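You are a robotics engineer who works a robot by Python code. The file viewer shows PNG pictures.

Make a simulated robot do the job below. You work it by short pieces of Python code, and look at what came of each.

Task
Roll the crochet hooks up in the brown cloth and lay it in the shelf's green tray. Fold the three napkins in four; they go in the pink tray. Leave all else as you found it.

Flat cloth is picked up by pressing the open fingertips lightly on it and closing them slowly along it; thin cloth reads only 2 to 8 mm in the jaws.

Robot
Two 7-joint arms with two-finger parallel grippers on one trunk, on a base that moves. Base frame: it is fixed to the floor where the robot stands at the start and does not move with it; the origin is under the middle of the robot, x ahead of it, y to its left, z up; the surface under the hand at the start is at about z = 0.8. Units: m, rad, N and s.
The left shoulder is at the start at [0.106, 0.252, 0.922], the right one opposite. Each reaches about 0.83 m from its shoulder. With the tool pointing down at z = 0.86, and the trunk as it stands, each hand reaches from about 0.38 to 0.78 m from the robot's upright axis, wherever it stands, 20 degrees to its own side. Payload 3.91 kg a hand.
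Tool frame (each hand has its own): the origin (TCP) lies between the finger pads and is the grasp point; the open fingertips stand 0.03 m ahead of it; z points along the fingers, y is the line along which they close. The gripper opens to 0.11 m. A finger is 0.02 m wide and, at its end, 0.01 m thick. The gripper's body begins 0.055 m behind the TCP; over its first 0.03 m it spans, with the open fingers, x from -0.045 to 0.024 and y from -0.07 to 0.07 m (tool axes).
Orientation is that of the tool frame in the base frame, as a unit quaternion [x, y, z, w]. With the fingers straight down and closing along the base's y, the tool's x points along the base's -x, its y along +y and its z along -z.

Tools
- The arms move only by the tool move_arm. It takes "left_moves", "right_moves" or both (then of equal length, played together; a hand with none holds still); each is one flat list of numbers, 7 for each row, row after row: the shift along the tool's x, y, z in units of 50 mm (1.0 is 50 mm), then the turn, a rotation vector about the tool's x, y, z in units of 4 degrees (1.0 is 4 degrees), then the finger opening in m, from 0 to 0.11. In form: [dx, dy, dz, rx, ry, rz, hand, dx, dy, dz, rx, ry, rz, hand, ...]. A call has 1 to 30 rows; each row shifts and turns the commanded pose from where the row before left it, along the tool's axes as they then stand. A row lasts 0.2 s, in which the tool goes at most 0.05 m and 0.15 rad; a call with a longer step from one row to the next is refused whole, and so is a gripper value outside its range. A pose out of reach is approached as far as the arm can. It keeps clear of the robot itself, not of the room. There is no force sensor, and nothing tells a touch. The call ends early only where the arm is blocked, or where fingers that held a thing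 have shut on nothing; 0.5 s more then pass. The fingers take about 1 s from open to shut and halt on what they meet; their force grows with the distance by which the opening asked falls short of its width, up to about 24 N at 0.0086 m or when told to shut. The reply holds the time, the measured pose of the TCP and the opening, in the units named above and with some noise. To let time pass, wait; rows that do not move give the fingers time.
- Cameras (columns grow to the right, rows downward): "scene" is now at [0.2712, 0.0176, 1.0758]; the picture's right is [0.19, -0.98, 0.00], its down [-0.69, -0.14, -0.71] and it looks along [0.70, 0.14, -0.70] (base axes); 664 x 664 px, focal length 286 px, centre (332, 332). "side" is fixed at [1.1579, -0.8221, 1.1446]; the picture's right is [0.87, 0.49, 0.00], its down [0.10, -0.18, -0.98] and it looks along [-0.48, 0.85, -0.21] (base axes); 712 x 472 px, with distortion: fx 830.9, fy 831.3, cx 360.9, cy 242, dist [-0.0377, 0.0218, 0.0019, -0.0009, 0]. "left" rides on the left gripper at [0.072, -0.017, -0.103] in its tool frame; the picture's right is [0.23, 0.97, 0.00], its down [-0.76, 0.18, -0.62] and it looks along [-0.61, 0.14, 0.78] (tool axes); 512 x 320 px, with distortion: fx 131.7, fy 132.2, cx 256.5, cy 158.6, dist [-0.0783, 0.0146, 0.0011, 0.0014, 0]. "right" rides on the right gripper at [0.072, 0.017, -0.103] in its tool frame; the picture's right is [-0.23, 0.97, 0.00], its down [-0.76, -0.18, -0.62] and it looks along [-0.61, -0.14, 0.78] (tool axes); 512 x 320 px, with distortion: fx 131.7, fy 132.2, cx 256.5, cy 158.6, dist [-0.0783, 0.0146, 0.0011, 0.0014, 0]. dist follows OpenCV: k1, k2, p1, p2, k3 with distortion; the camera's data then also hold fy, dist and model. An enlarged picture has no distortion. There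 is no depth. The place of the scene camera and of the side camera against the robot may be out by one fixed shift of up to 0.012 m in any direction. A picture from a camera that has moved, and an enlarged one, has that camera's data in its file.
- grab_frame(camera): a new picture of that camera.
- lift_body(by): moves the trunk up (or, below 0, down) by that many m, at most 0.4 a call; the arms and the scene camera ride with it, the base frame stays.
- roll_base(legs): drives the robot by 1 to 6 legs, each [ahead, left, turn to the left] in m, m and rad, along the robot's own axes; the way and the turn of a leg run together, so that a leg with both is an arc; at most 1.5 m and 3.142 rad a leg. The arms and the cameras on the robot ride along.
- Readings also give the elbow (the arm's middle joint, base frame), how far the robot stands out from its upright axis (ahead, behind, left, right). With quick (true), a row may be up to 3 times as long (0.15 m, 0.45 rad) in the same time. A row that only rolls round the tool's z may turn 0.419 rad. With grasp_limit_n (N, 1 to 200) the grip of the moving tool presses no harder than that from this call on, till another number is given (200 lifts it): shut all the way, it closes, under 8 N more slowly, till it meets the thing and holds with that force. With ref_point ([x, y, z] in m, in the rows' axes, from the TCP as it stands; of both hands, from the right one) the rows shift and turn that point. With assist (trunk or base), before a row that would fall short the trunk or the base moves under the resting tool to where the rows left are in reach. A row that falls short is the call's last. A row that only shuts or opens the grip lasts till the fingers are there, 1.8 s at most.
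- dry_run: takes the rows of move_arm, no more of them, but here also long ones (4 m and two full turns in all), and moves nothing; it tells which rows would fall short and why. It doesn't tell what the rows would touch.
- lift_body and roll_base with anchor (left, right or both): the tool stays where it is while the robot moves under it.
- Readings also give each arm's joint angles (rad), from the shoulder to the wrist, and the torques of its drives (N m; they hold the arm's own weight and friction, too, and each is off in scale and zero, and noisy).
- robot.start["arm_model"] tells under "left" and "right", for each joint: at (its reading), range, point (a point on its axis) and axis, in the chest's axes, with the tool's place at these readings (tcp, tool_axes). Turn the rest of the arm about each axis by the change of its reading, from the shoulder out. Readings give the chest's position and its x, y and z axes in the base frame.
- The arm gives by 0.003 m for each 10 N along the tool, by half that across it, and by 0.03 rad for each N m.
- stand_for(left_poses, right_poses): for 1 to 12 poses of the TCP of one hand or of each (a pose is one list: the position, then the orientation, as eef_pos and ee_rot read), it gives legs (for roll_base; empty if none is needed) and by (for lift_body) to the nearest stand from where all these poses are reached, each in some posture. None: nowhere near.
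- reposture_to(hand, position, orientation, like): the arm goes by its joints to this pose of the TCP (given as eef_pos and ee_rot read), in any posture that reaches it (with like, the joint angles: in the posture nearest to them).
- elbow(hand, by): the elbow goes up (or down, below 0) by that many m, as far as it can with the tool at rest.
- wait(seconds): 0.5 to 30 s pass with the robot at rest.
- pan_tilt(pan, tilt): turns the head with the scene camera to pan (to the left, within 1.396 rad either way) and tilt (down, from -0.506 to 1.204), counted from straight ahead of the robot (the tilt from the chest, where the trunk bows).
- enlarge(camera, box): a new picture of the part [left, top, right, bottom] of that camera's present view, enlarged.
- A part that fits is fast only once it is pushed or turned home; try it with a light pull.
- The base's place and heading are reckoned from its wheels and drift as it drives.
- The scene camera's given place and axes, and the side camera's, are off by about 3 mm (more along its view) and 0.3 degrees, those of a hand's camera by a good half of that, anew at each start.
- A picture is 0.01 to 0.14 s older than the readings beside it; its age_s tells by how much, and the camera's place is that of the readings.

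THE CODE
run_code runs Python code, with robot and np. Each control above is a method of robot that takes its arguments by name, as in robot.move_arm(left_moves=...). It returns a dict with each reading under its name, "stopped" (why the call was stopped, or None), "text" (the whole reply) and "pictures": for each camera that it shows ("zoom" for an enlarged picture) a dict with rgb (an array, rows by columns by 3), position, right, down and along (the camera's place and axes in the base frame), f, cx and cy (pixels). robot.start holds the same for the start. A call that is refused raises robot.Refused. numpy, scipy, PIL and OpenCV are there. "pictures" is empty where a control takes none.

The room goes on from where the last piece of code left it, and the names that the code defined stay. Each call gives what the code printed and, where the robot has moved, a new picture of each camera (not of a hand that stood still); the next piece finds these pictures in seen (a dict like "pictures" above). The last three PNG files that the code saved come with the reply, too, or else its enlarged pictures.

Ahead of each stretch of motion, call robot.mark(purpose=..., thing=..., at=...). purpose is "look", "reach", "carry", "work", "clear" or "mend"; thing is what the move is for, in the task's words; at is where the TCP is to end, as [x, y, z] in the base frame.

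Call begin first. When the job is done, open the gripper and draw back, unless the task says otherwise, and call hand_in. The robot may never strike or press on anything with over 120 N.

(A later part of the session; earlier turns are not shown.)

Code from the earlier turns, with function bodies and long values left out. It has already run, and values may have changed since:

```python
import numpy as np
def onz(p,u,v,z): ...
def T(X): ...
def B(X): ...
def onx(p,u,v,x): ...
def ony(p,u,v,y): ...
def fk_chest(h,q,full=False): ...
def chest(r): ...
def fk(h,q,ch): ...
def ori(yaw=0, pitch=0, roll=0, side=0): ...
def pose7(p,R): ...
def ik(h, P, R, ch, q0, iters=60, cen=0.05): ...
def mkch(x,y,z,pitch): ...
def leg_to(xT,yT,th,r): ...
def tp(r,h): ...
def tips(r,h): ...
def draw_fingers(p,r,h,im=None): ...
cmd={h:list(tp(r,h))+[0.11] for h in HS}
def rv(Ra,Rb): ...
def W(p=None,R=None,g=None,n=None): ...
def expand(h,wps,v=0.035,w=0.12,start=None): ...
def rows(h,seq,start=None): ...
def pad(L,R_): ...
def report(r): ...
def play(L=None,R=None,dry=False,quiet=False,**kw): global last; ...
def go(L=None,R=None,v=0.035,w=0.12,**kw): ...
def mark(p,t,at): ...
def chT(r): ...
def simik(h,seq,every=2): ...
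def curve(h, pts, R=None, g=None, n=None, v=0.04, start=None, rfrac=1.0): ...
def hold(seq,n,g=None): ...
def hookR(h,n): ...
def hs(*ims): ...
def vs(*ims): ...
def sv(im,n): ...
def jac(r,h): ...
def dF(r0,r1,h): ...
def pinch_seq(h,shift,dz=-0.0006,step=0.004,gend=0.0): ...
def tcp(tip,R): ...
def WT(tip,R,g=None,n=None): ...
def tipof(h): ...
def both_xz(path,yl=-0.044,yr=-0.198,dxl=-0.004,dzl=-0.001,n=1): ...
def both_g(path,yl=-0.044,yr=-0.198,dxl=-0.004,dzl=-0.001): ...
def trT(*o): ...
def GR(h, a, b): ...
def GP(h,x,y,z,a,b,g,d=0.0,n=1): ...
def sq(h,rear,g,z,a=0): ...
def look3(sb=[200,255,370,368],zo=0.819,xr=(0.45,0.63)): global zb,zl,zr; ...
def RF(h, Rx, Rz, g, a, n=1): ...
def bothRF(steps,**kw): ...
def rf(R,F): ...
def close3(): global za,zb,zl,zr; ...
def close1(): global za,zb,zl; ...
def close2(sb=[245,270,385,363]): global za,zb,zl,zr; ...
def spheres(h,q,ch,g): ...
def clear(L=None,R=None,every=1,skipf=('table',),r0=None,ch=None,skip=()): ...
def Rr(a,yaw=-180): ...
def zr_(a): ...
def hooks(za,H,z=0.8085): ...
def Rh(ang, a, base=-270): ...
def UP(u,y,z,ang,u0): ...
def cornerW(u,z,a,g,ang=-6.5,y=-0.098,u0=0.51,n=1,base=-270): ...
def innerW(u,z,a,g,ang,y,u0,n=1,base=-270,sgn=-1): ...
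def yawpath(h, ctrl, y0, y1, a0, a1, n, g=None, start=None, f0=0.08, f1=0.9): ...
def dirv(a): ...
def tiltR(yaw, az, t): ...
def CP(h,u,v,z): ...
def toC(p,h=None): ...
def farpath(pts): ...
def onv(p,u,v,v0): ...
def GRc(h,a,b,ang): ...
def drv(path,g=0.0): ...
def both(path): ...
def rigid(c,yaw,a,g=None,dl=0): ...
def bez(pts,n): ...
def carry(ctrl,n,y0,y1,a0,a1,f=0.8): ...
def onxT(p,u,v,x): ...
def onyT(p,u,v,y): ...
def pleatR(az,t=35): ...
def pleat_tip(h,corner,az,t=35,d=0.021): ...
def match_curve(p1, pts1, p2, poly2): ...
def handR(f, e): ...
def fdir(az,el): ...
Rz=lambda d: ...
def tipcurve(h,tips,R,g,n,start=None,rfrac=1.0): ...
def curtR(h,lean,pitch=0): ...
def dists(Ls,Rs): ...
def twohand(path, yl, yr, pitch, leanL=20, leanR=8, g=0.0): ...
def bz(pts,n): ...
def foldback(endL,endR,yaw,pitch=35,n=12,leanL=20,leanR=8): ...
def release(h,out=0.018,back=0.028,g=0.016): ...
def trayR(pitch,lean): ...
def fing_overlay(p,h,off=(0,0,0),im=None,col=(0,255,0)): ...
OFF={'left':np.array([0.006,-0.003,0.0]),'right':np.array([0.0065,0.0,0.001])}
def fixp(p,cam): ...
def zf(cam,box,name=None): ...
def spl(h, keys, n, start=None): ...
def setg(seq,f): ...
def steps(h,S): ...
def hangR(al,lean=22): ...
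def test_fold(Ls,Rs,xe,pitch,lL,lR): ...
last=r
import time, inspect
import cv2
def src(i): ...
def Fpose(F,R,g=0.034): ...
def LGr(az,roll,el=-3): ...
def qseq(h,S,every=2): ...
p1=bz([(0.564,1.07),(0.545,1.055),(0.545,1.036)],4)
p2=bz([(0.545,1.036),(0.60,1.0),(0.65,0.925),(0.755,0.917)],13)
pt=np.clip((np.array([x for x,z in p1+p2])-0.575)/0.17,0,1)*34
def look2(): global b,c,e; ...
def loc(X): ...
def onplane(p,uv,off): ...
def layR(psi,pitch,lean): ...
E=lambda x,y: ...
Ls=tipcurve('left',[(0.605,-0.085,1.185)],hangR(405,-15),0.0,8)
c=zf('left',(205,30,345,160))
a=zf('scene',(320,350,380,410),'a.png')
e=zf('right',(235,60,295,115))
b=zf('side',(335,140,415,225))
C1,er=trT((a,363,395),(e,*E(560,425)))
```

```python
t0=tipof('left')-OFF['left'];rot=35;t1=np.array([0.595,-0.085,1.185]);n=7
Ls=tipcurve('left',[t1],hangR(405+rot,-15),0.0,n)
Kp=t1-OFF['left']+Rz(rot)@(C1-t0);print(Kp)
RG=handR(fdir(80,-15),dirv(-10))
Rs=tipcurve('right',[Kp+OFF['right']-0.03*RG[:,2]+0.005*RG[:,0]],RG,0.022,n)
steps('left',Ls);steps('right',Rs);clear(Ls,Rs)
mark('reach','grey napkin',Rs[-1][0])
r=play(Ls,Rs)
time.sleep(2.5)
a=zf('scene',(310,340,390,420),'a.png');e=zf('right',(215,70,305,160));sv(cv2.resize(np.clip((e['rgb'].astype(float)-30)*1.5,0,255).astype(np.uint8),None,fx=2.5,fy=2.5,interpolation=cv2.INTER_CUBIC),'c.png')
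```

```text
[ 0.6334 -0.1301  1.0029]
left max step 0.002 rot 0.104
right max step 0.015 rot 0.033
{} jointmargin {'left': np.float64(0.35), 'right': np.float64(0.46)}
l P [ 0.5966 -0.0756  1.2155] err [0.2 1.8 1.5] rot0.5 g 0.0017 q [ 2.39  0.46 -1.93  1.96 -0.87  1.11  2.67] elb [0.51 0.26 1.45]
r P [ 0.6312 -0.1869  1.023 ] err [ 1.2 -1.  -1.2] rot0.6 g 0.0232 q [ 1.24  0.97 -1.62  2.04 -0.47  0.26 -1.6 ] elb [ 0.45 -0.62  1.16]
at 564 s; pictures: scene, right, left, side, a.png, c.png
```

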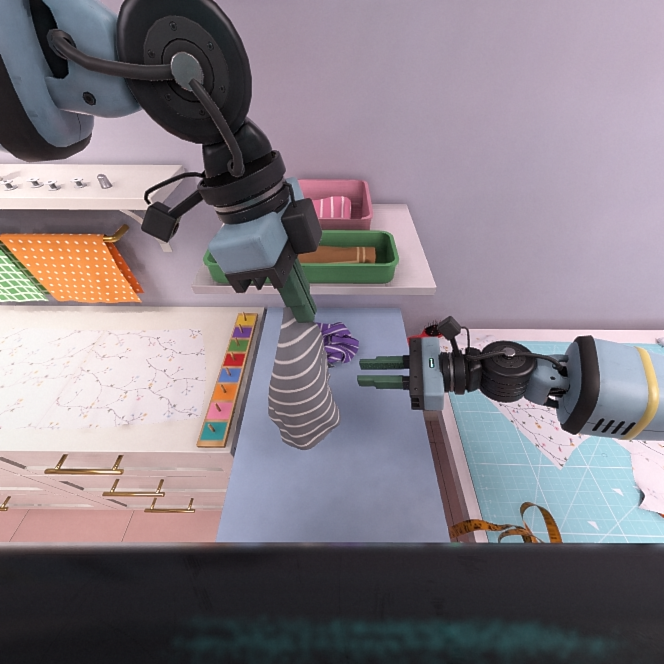

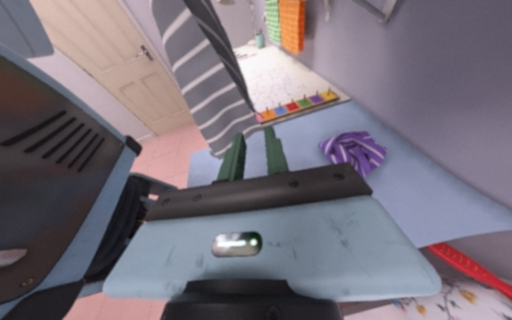

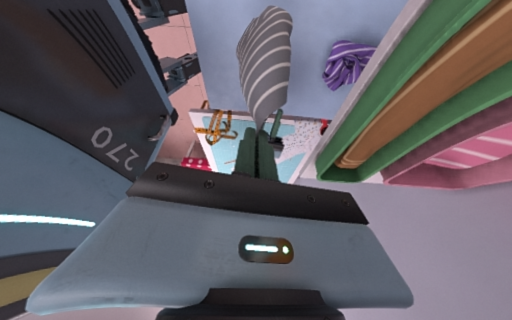

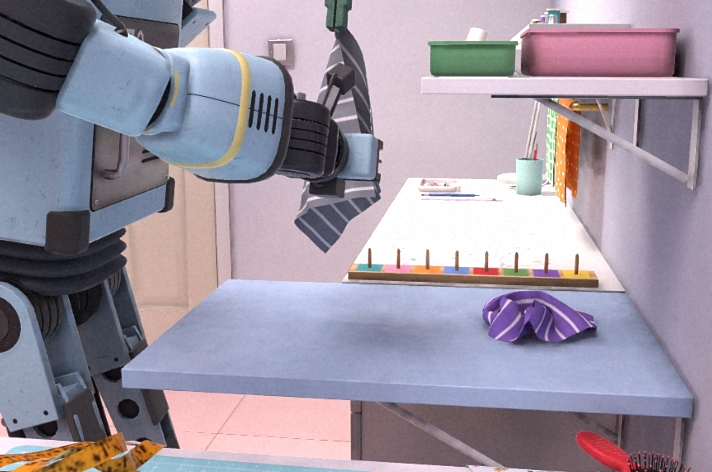

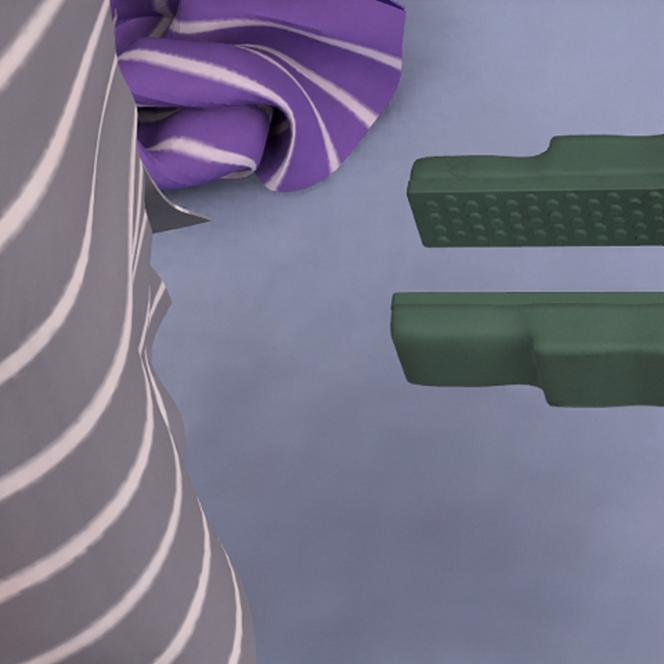

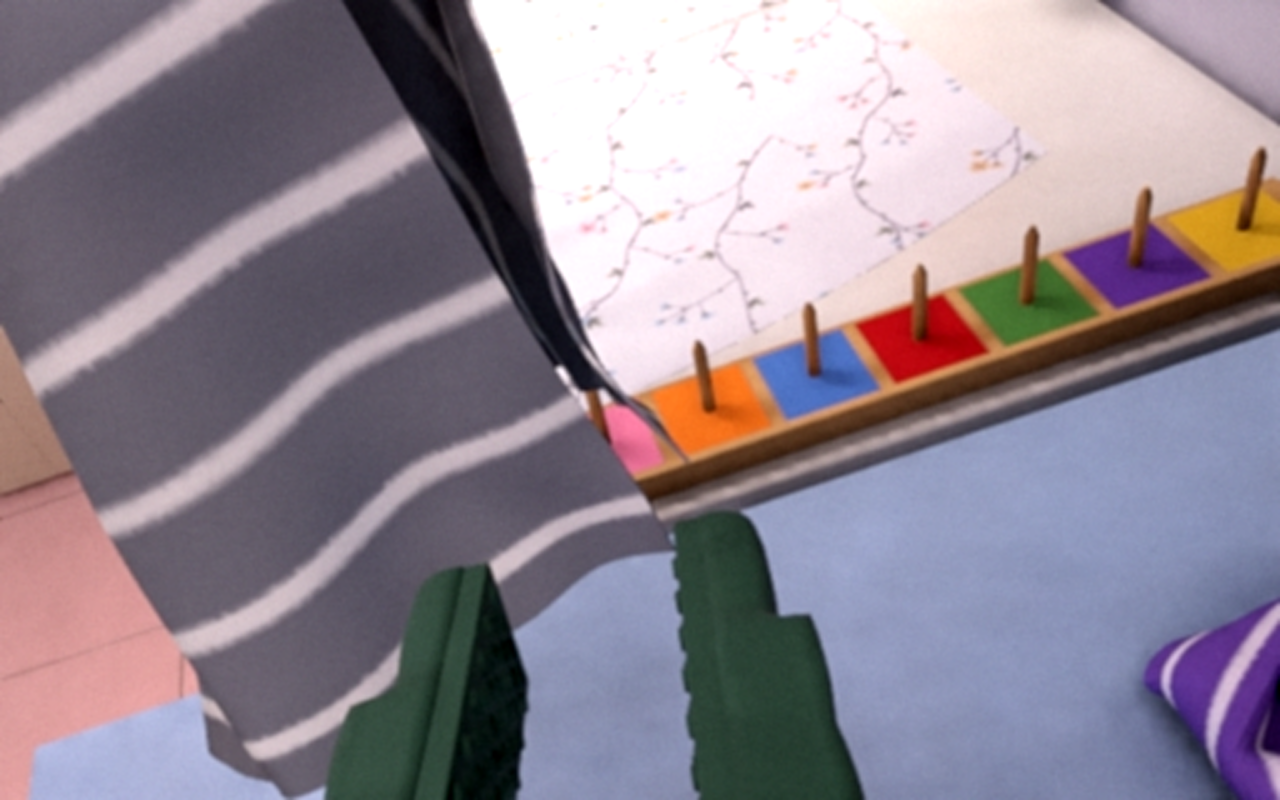

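```python
C1,er=trT((a,212,220),(e,*E(690,461)));print('C1',C1,er)
print('C3',trT((a,171,300),(e,*E(675,548))))
print('bottom');_=match_curve(a,[(180,227),(152,232)],e,np.array([(690,461),(655,425),(625,400),(600,388),(580,388),(565,365)])/2.5)
print('vert');_=match_curve(a,[(185,212),(160,193),(143,165)],e,np.array([(690,461),(650,410),(605,372),(575,310),(545,250),(530,190)])/2.5)
print('C3 vert');_=match_curve(a,[(163,282),(150,262),(152,235),(143,190)],e,np.array([(675,548),(645,498),(580,402),(500,275),(410,120)])/2.5)
print('C3 stripes');print(trT((a,163,286),(e,*E(648,503))))
P,R=tp(last,'right');g=last['right_grip_width']
F,er=trT((a,393,293),(e,*E(487,565)));print(F,er,F-(P+R@[0.009,-g/2,0.03]))
F,er=trT((a,408,193),(e,*E(675,522)));print(F,er,F-(P+R@[0.009,g/2,0.03]))
```

```text
C1 [ 0.6499 -0.1174  1.0005] [0.0002, 0.0002]
C3 (array([ 0.6451, -0.1084,  0.9757]), [0.0001, 0.0001])
bottom
(180, 227) [274. 182.] [ 0.6503 -0.1105  0.9968] [0.0, 0.0]
(152, 232) [266. 174.] [ 0.6485 -0.1044  0.9974] [0.0, 0.0]
vert
(185, 212) [258. 162.] [ 0.6455 -0.1116  1.0095] [0.0, 0.0]
(160, 193) [230. 124.] [ 0.6388 -0.1064  1.0261] [0.0, 0.0]
(143, 165) [216.  91.] [ 0.6371 -0.1031  1.0383] [0.0, 0.0]
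C3 vert
(163, 282) [259. 201.] [ 0.6424 -0.1068  0.9869] [0.0001, 0.0001]
(150, 262) [240. 173.] [ 0.6376 -0.1041  1.0023] [0.0, 0.0]
(152, 235) [221. 143.] [ 0.6334 -0.1048  1.0187] [0.0, 0.0]
(143, 190) [186.  87.] [ 0.6273 -0.1033  1.0434] [0.0, 0.0]
C3 stripes
(array([ 0.6423, -0.1067,  0.9862]), [0.0003, 0.0003])
[ 0.6162 -0.1537  1.0235] [0.0002, 0.0002] [-0.0087  0.0004 -0.0005]
[ 0.6408 -0.158   1.0238] [0.0001, 0.0001] [-0.007  -0.0001 -0.0001]
at 564 s; pictures: none, as the robot has not moved
```

```python
def RGr(az,roll,el): return handR(fdir(az,el),np.cos(np.radians(roll))*dirv(az-90)+[0,0,np.sin(np.radians(roll))])
k2=np.array([-0.008,0.0002,-0.0003]);eR=np.array([0.0012,-0.001,-0.0012])
RG=RGr(94,17,-12);g=0.02
def Pc(depth,gap): return C1-k2-eR-RG@np.array([-0.0052,-g/2+gap,0.03-depth])
Rs=tipcurve('right',[Pc(-0.02,0.007)+0.03*RG[:,2],Pc(0.005,0.006)+0.03*RG[:,2]],RG,g,5)
Rs+=[(Pc(0.010,0.002),RG,g),(Pc(0.015,-0.002),RG,g),(Pc(0.020,-0.004),RG,g),(Pc(0.023,-0.004),RG,g)]
steps('right',Rs);clear(None,Rs)
r=play(None,Rs)
time.sleep(0.8)
a=zf('scene',(305,330,385,410),'a.png');e=zf('right',(215,70,305,160));sv(cv2.resize(np.clip((e['rgb'].astype(float)-30)*1.5,0,255).astype(np.uint8),None,fx=2.5,fy=2.5,interpolation=cv2.INTER_CUBIC),'c.png')
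```

```text
right max step 0.014 rot 0.101
{('right', 'shelf'): (np.float64(0.017), 7, 'cam'), ('right', 'green'): (np.float64(0.03), 7, 'cam')} jointmargin {'right': np.float64(0.52)}
l P [ 0.5966 -0.0756  1.2155] err [0.2 1.8 1.5] rot0.5 g 0.0017 q [ 2.39  0.45 -1.93  1.96 -0.87  1.1   2.67] elb [0.51 0.26 1.45]
r P [ 0.6702 -0.1212  1.0113] err [ 1.3 -0.4 -1. ] rot0.6 g 0.0202 q [ 1.19  0.67 -1.5   1.67 -0.5   0.61 -1.92] elb [ 0.51 -0.55  1.13]
at 567 s; pictures: scene, right, side, a.png, c.png
```

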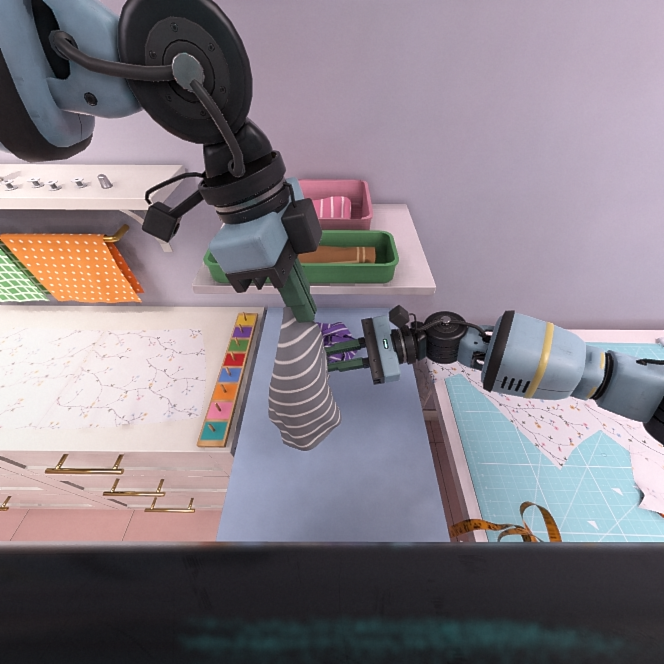

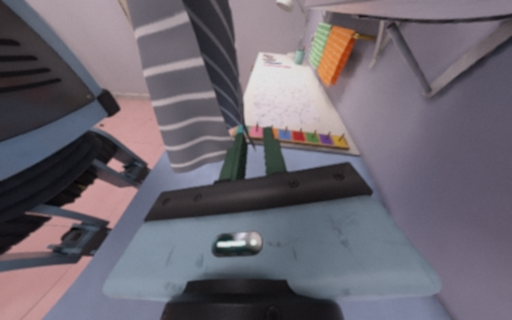

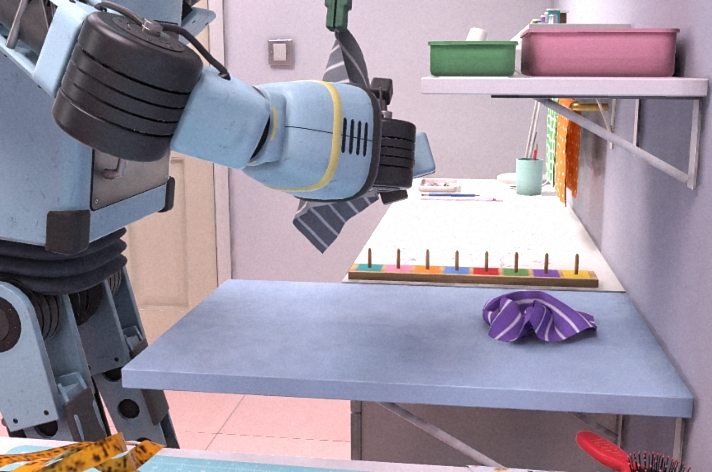

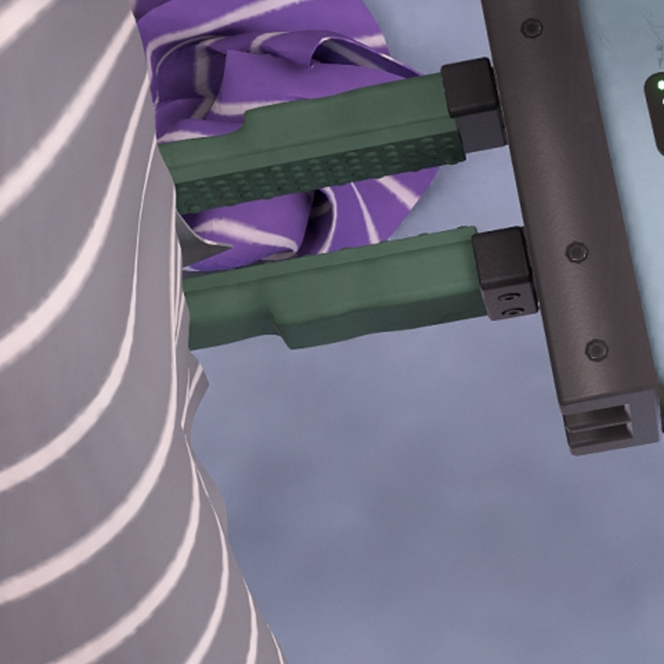

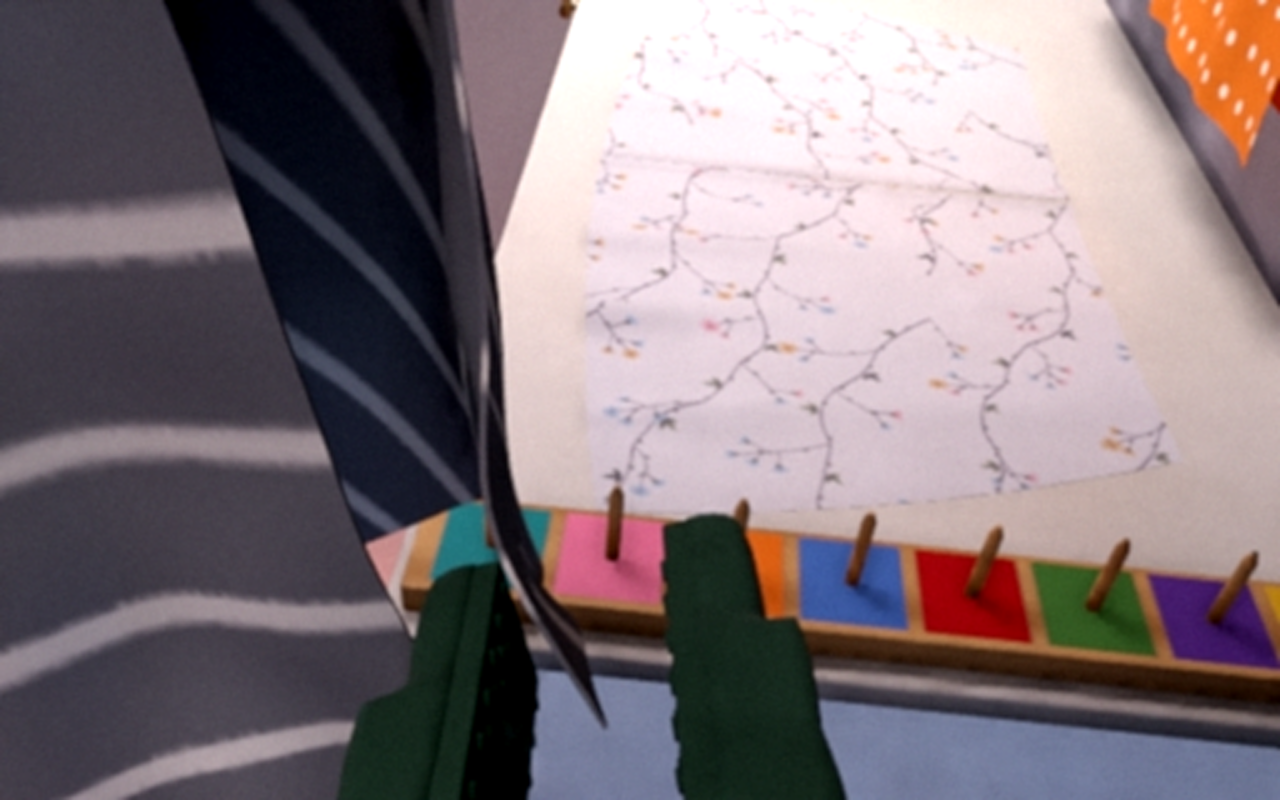

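```python
P,R=tp(last,'right')
K,er=trT((a,235,248),(e,*E(605,727)));loc_=R.T@(K-k2-P);print(K,er,loc_)
assert 0.004<loc_[2]<0.012 and -0.009<loc_[0]<-0.001
P,R,g=cmd['right'];Pz=P+R@[0,-0.005,0]
r=play(None,[(P+R@[0,-0.003,0],R,0.013),(Pz,R,0.0),(Pz,R,0.0)])
n=24
Ls=spl('left',[(8,(0.585,-0.06,1.155),hangR(385,-5)),(16,(0.573,-0.03,1.11),hangR(323,3)),(24,(0.565,-0.015,1.07),curtR('left',5))],n)
Rs=spl('right',[(6,(0.62,-0.135,0.995),RGr(91,8,-18)),(13,(0.582,-0.175,1.02),RGr(90,0,-42)),(24,(0.563,-0.213,1.07),curtR('right',12))],n)
steps('left',Ls);steps('right',Rs);dists(Ls,Rs);print(clear(Ls,Rs));play(Ls,Rs,dry=True)
```

```text
[ 0.6629 -0.1132  1.0022] [0.0003, 0.0003] [-0.0071 -0.0008  0.0094]
l P [ 0.5966 -0.0756  1.2155] err [0.2 1.8 1.5] rot0.5 g 0.0017 q [ 2.39  0.45 -1.93  1.96 -0.87  1.1   2.67] elb [0.5  0.26 1.45]
r P [ 0.6654 -0.1224  1.0103] err [ 1.3 -1.  -0.6] rot0.4 g 0.0017 q [ 1.18  0.68 -1.5   1.69 -0.51  0.6  -1.92] elb [ 0.51 -0.55  1.12]
left max step 0.007 rot 0.14
right max step 0.012 rot 0.07
[0.191 0.189 0.188 0.187 0.186 0.185 0.184 0.182 0.18  0.177 0.175 0.174 0.173 0.173 0.173 0.174 0.176 0.179 0.182 0.185 0.188 0.192 0.195 0.198]
{('right', 'shelf'): (np.float64(0.026), 0, 'cam'), ('right', 'green'): (np.float64(0.039), 0, 'cam')} jointmargin {'left': np.float64(0.28), 'right': np.float64(0.2)}
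{'left': array([ 1.913 ,  0.6231, -1.698 ,  2.235 , -1.4318,  1.3759,  0.0186]), 'right': array([ 1.7844,  0.7381, -1.5754,  2.289 , -1.4807,  1.3595, -0.0165])}
24 rows: every row is in reach
at 568 s; pictures: scene, right, side
```

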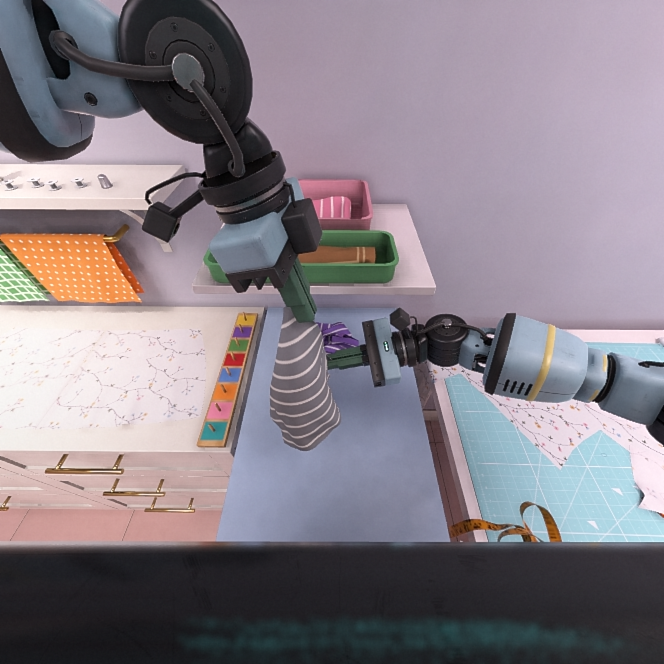

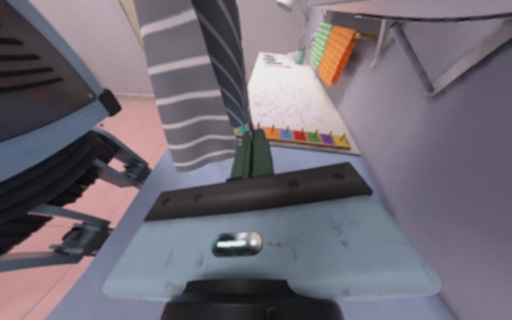

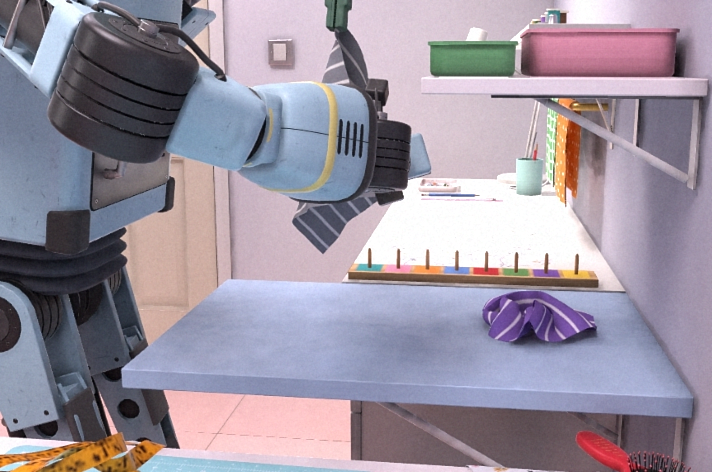

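```python
mark('work','grey napkin',Ls[-1][0])
r=play(Ls,Rs)
time.sleep(1.0)
a=zf('scene',(220,290,450,520),'a.png');b=zf('side',(200,80,460,330),'b.png')
c=zf('left',(190,0,330,140));e=zf('right',(180,0,320,140))
sv(vs(cv2.resize(c['rgb'],None,fx=2,fy=2,interpolation=cv2.INTER_CUBIC),cv2.resize(e['rgb'],None,fx=2,fy=2,interpolation=cv2.INTER_CUBIC)),'c.png')
```

```text
l P [ 0.5651 -0.0106  1.101 ] err [0.1 1.8 1.1] rot0.1 g 0.0017 q [ 1.97  0.62 -1.77  2.23 -1.41  1.32  0.  ] elb [0.54 0.31 1.34]
r P [ 0.5655 -0.2206  1.0993] err [ 2.5 -1.4 -0. ] rot0.9 g 0.0017 q [ 2.57  0.39 -2.46  2.28 -0.97  0.61 -0.36] elb [ 0.48 -0.47  1.49]
at 575 s; pictures: scene, right, left, side, a.png, b.png, c.png
```

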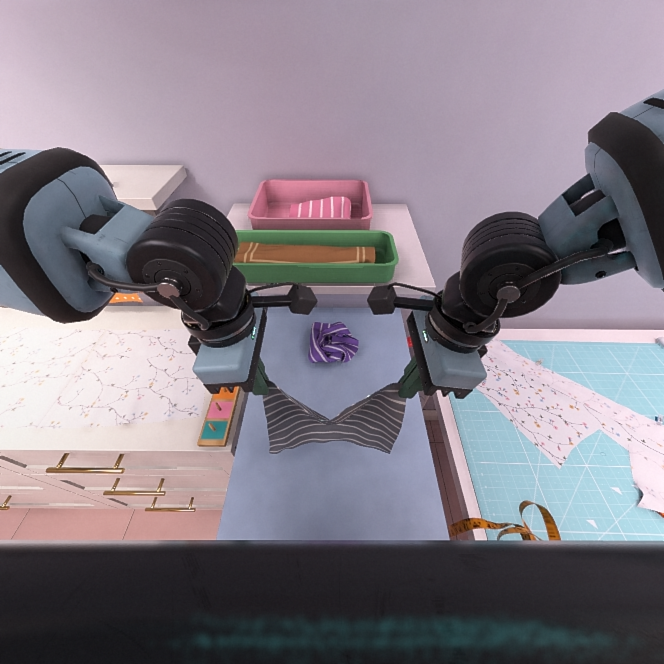

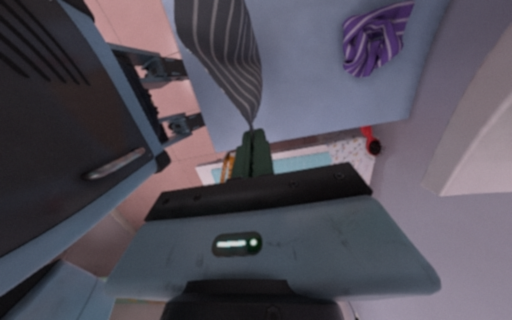

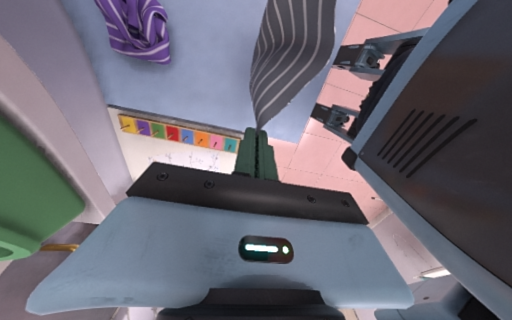

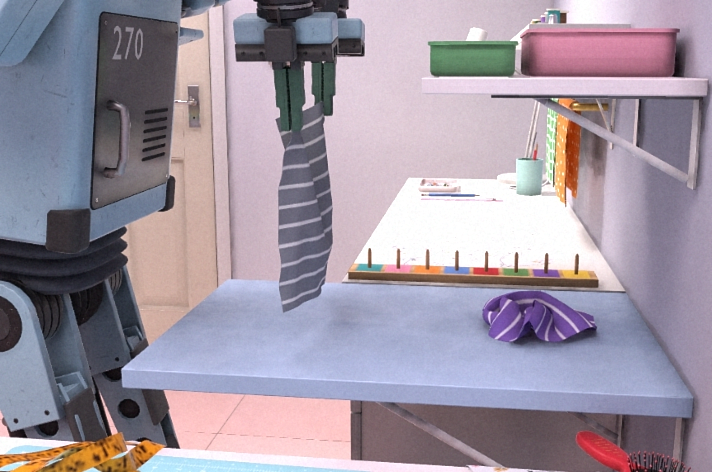

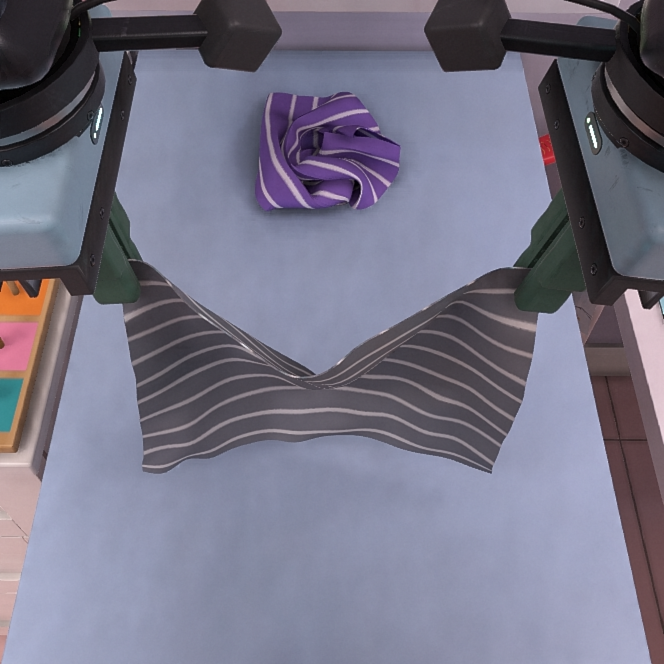

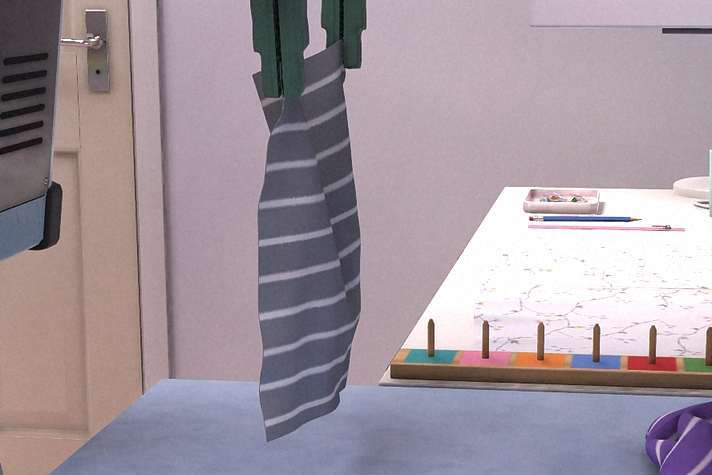

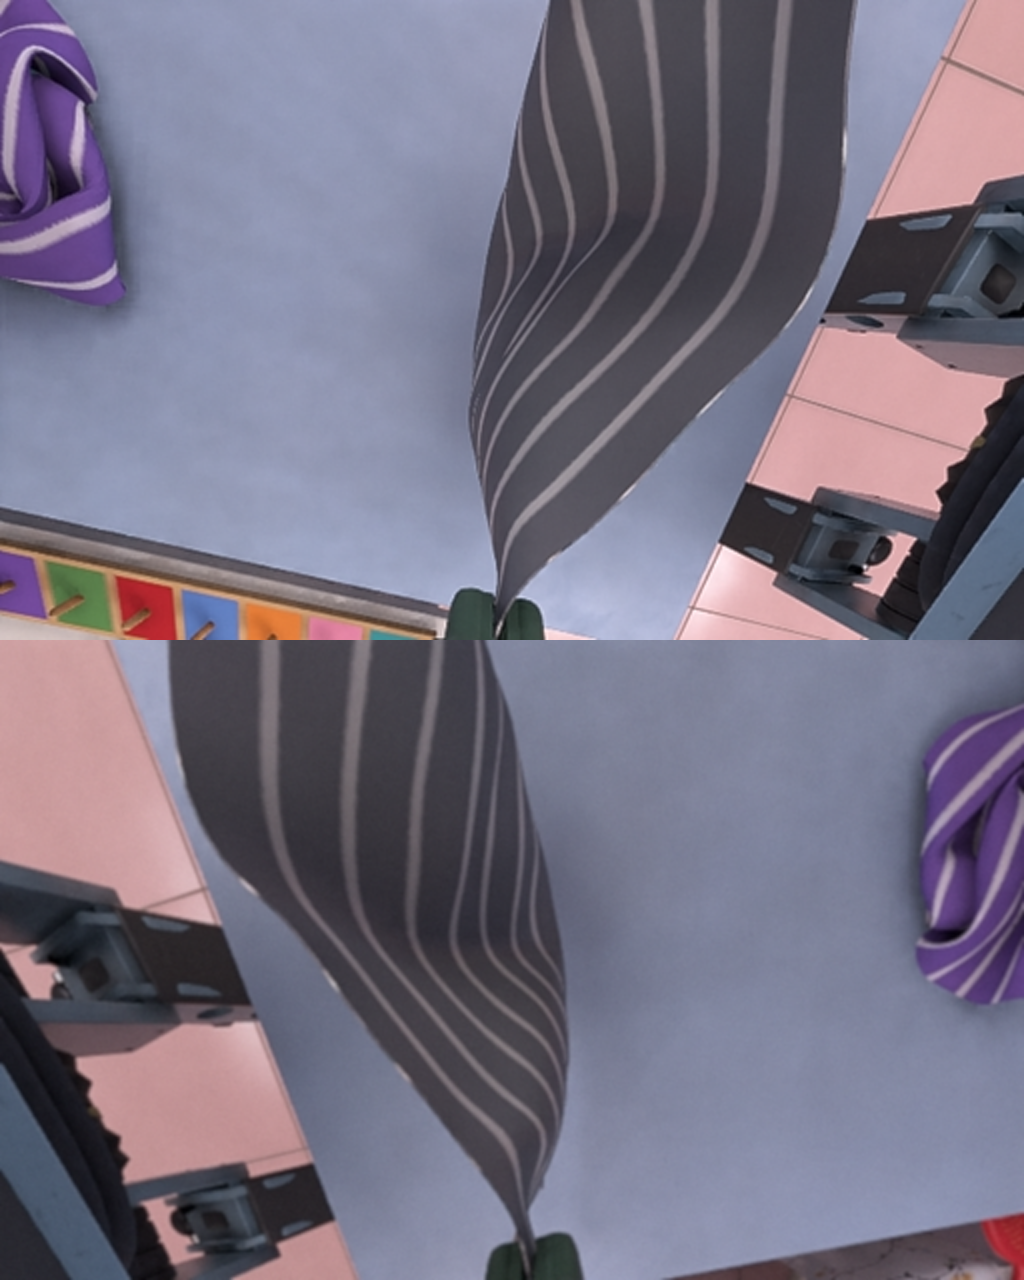

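```python
h1=match_curve(a,[(138,260),(160,273),(200,306),(240,331),(280,355),(305,368)],c,np.array([(500,620),(520,588),(560,550),(625,497),(705,410),(800,310),(835,240),(845,140),(855,0)])/2)
h2=match_curve(a,[(320,375),(350,352),(390,328),(430,307),(470,283),(500,269),(528,268)],e,np.array([(528,600),(515,550),(480,515),(400,425),(330,335),(245,243),(195,180),(175,100),(170,0)])/2)
H=np.vstack([h1,h2]);print('slack',np.linalg.norm(np.diff(H,axis=0),axis=1).sum()-np.linalg.norm(H[0]-H[-1]))
print('edges',onxT(a,122,305,0.559),onxT(a,538,315,0.558),tipof('left'),tipof('right'))
print('bottom',trT((a,492,473),(b,266,442)))
```

```text
(138, 260) [251. 308.] [ 0.5613 -0.0232  1.0932] [0.0, 0.0]
(160, 273) [268. 286.] [ 0.5558 -0.0342  1.0905] [0.0001, 0.0001]
(200, 306) [312. 249.] [ 0.5406 -0.0541  1.0868] [0.0001, 0.0001]
(240, 331) [352. 206.] [ 0.5296 -0.0733  1.0836] [0.0, 0.0]
(280, 355) [395. 160.] [ 0.5189 -0.0919  1.0815] [0.0001, 0.0001]
(305, 368) [414. 127.] [ 0.5151 -0.1034  1.0767] [0.0001, 0.0001]
(320, 375) [97. 89.] [ 0.5119 -0.1102  1.0762] [0.0, 0.0]
(350, 352) [122. 121.] [ 0.5199 -0.1238  1.0827] [0.0001, 0.0001]
(390, 328) [167. 170.] [ 0.5313 -0.1424  1.0838] [0.0001, 0.0001]
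(430, 307) [203. 215.] [ 0.541  -0.1615  1.0859] [0.0002, 0.0002]
(470, 283) [240. 257.] [ 0.5526 -0.181   1.0881] [0.0001, 0.0001]
(500, 269) [261. 288.] [ 0.559  -0.1959  1.0902] [0.0002, 0.0002]
(528, 268) [264. 300.] [ 0.5589 -0.2053  1.0907] [0.0036, 0.0036]
slack 0.02924330427634031
edges [ 0.559  -0.0088  1.0539] [ 0.558 -0.222  1.047] [ 0.565 -0.015  1.07 ] [ 0.563 -0.213  1.07 ]
bottom (array([ 0.5458, -0.2275,  0.8461]), [0.0002, 0.0002])
at 575 s; pictures: none, as the robot has not moved
```

```python
yl=np.r_[np.linspace(-0.015,-0.0022,5)[1:],[-0.0022]*13];yr=np.r_[np.linspace(-0.213,-0.2255,5)[1:],[-0.2255]*13]
Ls,Rs=twohand(p1+p2,yl,yr,pt,5,12)
clear(Ls,Rs);test_fold(Ls,Rs,0.632,28,5,12)
```

```text
{('left', 'shelf'): (np.float64(0.024), 16, 'wrist'), ('left', 'green'): (np.float64(0.038), 16, 'wrist'), ('right', 'shelf'): (np.float64(0.024), 16, 'wrist')} jointmargin {'left': np.float64(0.2), 'right': np.float64(0.15)}
0.632 28 5 12 29 rows: every row is in reach
at 575 s; pictures: scene, side
```

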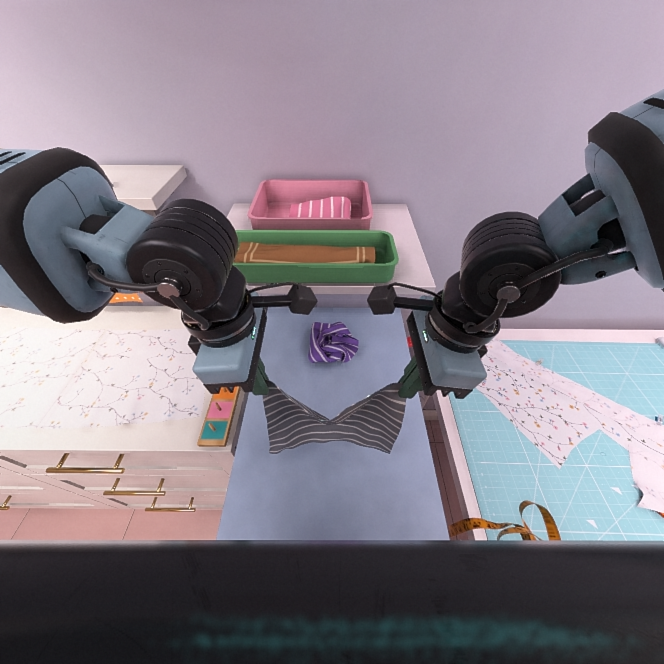

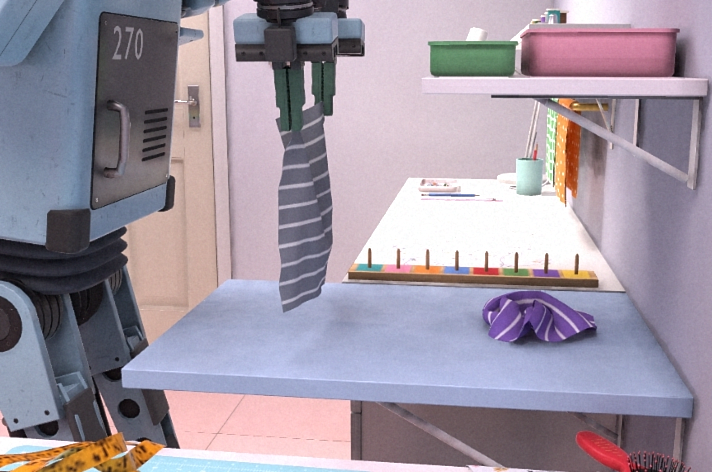

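```python
mark('work','grey napkin',Ls[-1][0])
r=play(Ls,Rs)
a=zf('scene',(235,290,435,490),'a.png');b=zf('side',(270,180,530,400),'b.png')
c=zf('left',(200,0,420,180));e=zf('right',(100,0,320,180));sv(hs(c['rgb'],e['rgb']),'c.png')
```

```text
l P [0.7393 0.0011 0.9422] err [-0.5  0.6  1.4] rot0.2 g 0.0017 q [ 1.65  0.53 -2.02  1.88 -2.43  1.03  0.13] elb [0.56 0.29 1.23]
r P [ 0.7409 -0.2325  0.9424] err [ 2.9 -0.8  0.1] rot0.6 g 0.0017 q [ 1.76  0.56 -2.17  1.9  -2.47  0.8   0.2 ] elb [ 0.56 -0.52  1.26]
at 579 s; pictures: scene, right, left, side, a.png, b.png, c.png
```

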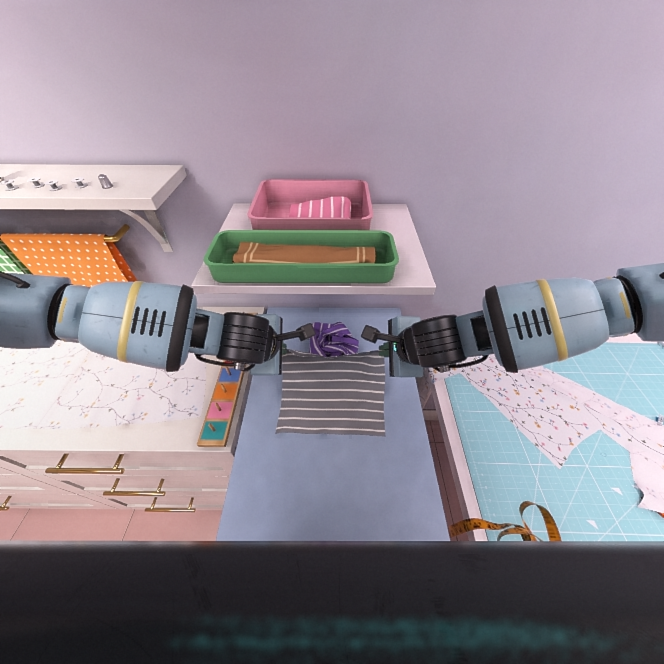

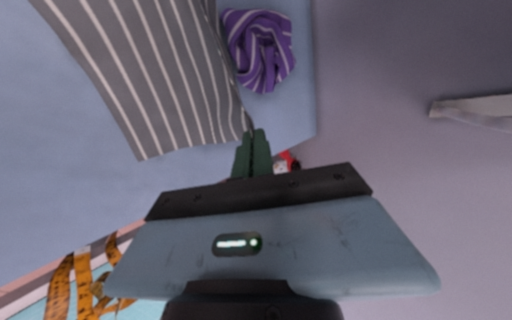

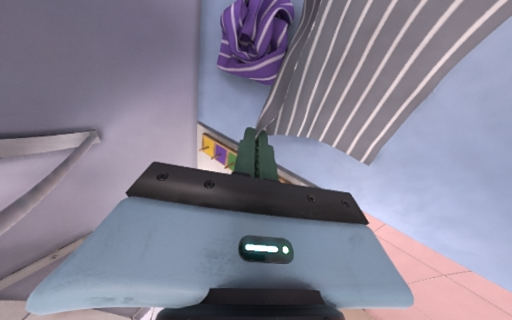

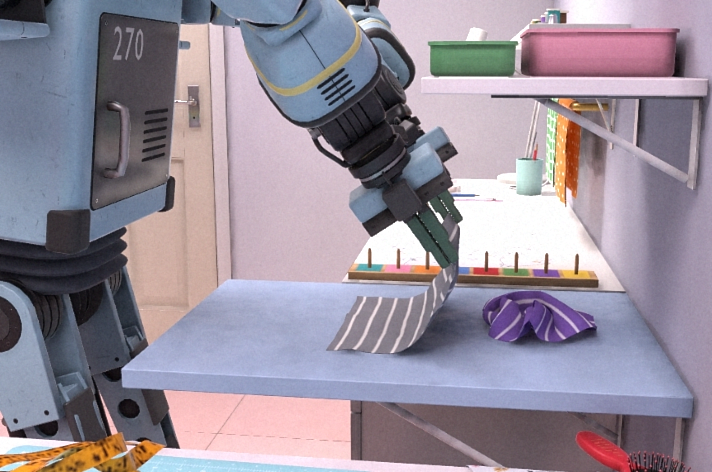

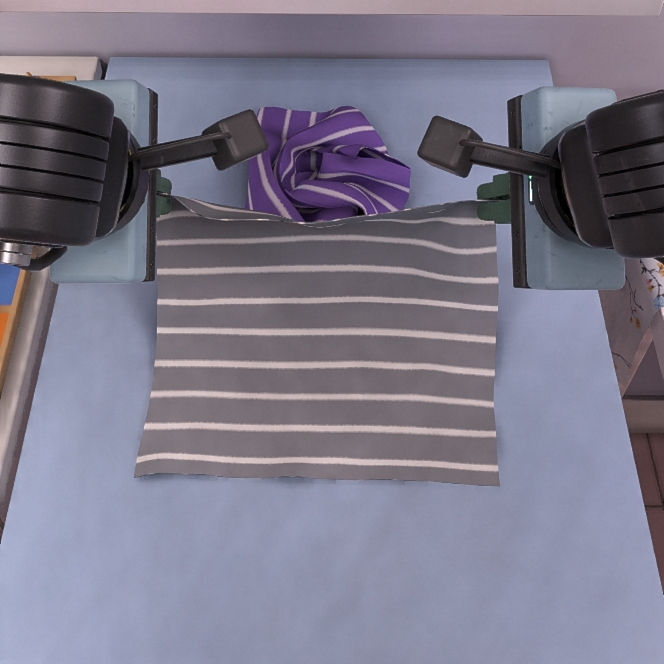

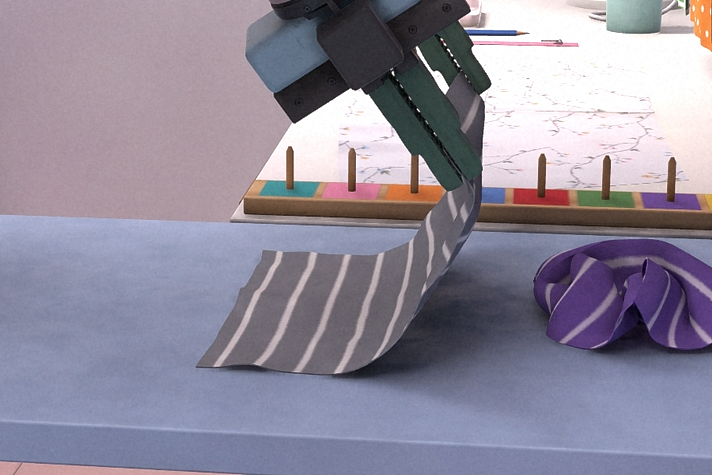

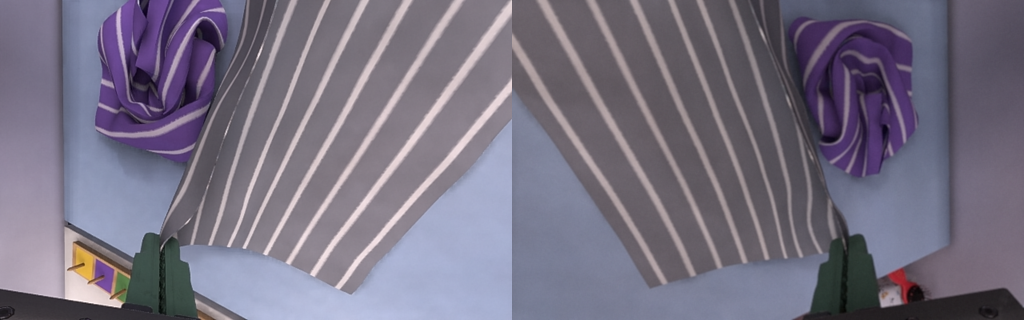

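```python
bl=trT((a,134,477),(b,263,250),(c,351,294));br=trT((a,500,486),(b,196,366),(e,139,288));print(bl,br);bl=bl[0];br=br[0]
print(np.linalg.norm(bl-br),T(onz(a,134,477,0.802)),T(onz(a,500,486,0.801)))
print('left edge',trT((a,157,242),(c,194,245)),trT((a,157,272),(c,227,247)),trT((a,152,395),(c,290,262)))
print('right edge',trT((a,497,222),(e,331,254)),trT((a,497,249),(e,305,255)),trT((a,497,282),(e,288,257)),trT((a,494,403),(e,208,268)))
print(tp(last,'left')[0]+0.03*tp(last,'left')[1][:,2]-OFF['left'],tp(last,'right')[0]+0.03*tp(last,'right')[1][:,2]-OFF['right'])
```

```text
(array([0.6045, 0.0148, 0.8019]), [0.0011, 0.0008, 0.0009]) (array([ 0.6009, -0.2308,  0.8005]), [0.0017, 0.0012, 0.002])
0.24564495491708288 [0.6034 0.0153 0.802 ] [ 0.5988 -0.2304  0.801 ]
left edge (array([0.7415, 0.0055, 0.8779]), [0.0011, 0.0011]) (array([ 0.7162, -0.0004,  0.8763]), [0.0043, 0.0043]) (array([0.6634, 0.0097, 0.8003]), [0.0011, 0.0011])
right edge (array([ 0.756 , -0.2367,  0.8864]), [0.0021, 0.0021]) (array([ 0.7369, -0.2338,  0.8785]), [0.0001, 0.0001]) (array([ 0.7294, -0.2379,  0.8482]), [0.0008, 0.0008]) (array([ 0.6595, -0.234 ,  0.7988]), [0.0003, 0.0003])
[0.7499 0.0014 0.9174] [ 0.7508 -0.2261  0.9171]
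at 579 s; pictures: none, as the robot has not moved
```

```python
L3,R3=foldback((0.6395,0.005,0.818),(0.6365,-0.2200,0.820),-0.8,pitch=28,leanL=5,leanR=12)
dists(L3,R3);clear(L3,R3)
mark('work','grey napkin',L3[-1][0])
r=play(L3,R3)
a=zf('scene',(245,330,425,510),'a.png');b=zf('side',(280,220,480,400),'b.png')
c=zf('left',(190,60,340,180));e=zf('right',(180,60,330,180));sv(hs(c['rgb'],e['rgb']),'c.png')
```

```text
[0.223 0.224 0.224 0.224 0.224 0.224 0.225 0.225 0.225 0.225 0.225 0.225]
{('left', 'shelf'): (np.float64(0.031), 0, 'wrist'), ('right', 'shelf'): (np.float64(0.031), 0, 'wrist')} jointmargin {'left': np.float64(0.14), 'right': np.float64(0.1)}
l P [0.6249 0.0081 0.8461] err [-0.6  0.2  1.7] rot0.4 g 0.0017 q [ 1.43  0.55 -2.12  2.04 -2.69  1.12  0.34] elb [0.54 0.29 1.17]
r P [ 0.6252 -0.2277  0.8456] err [ 2.6 -1.6 -0.3] rot0.9 g 0.0017 q [ 1.45  0.59 -2.16  2.05 -2.77  0.98  0.38] elb [ 0.54 -0.53  1.17]
at 582 s; pictures: scene, right, left, side, a.png, b.png, c.png
```

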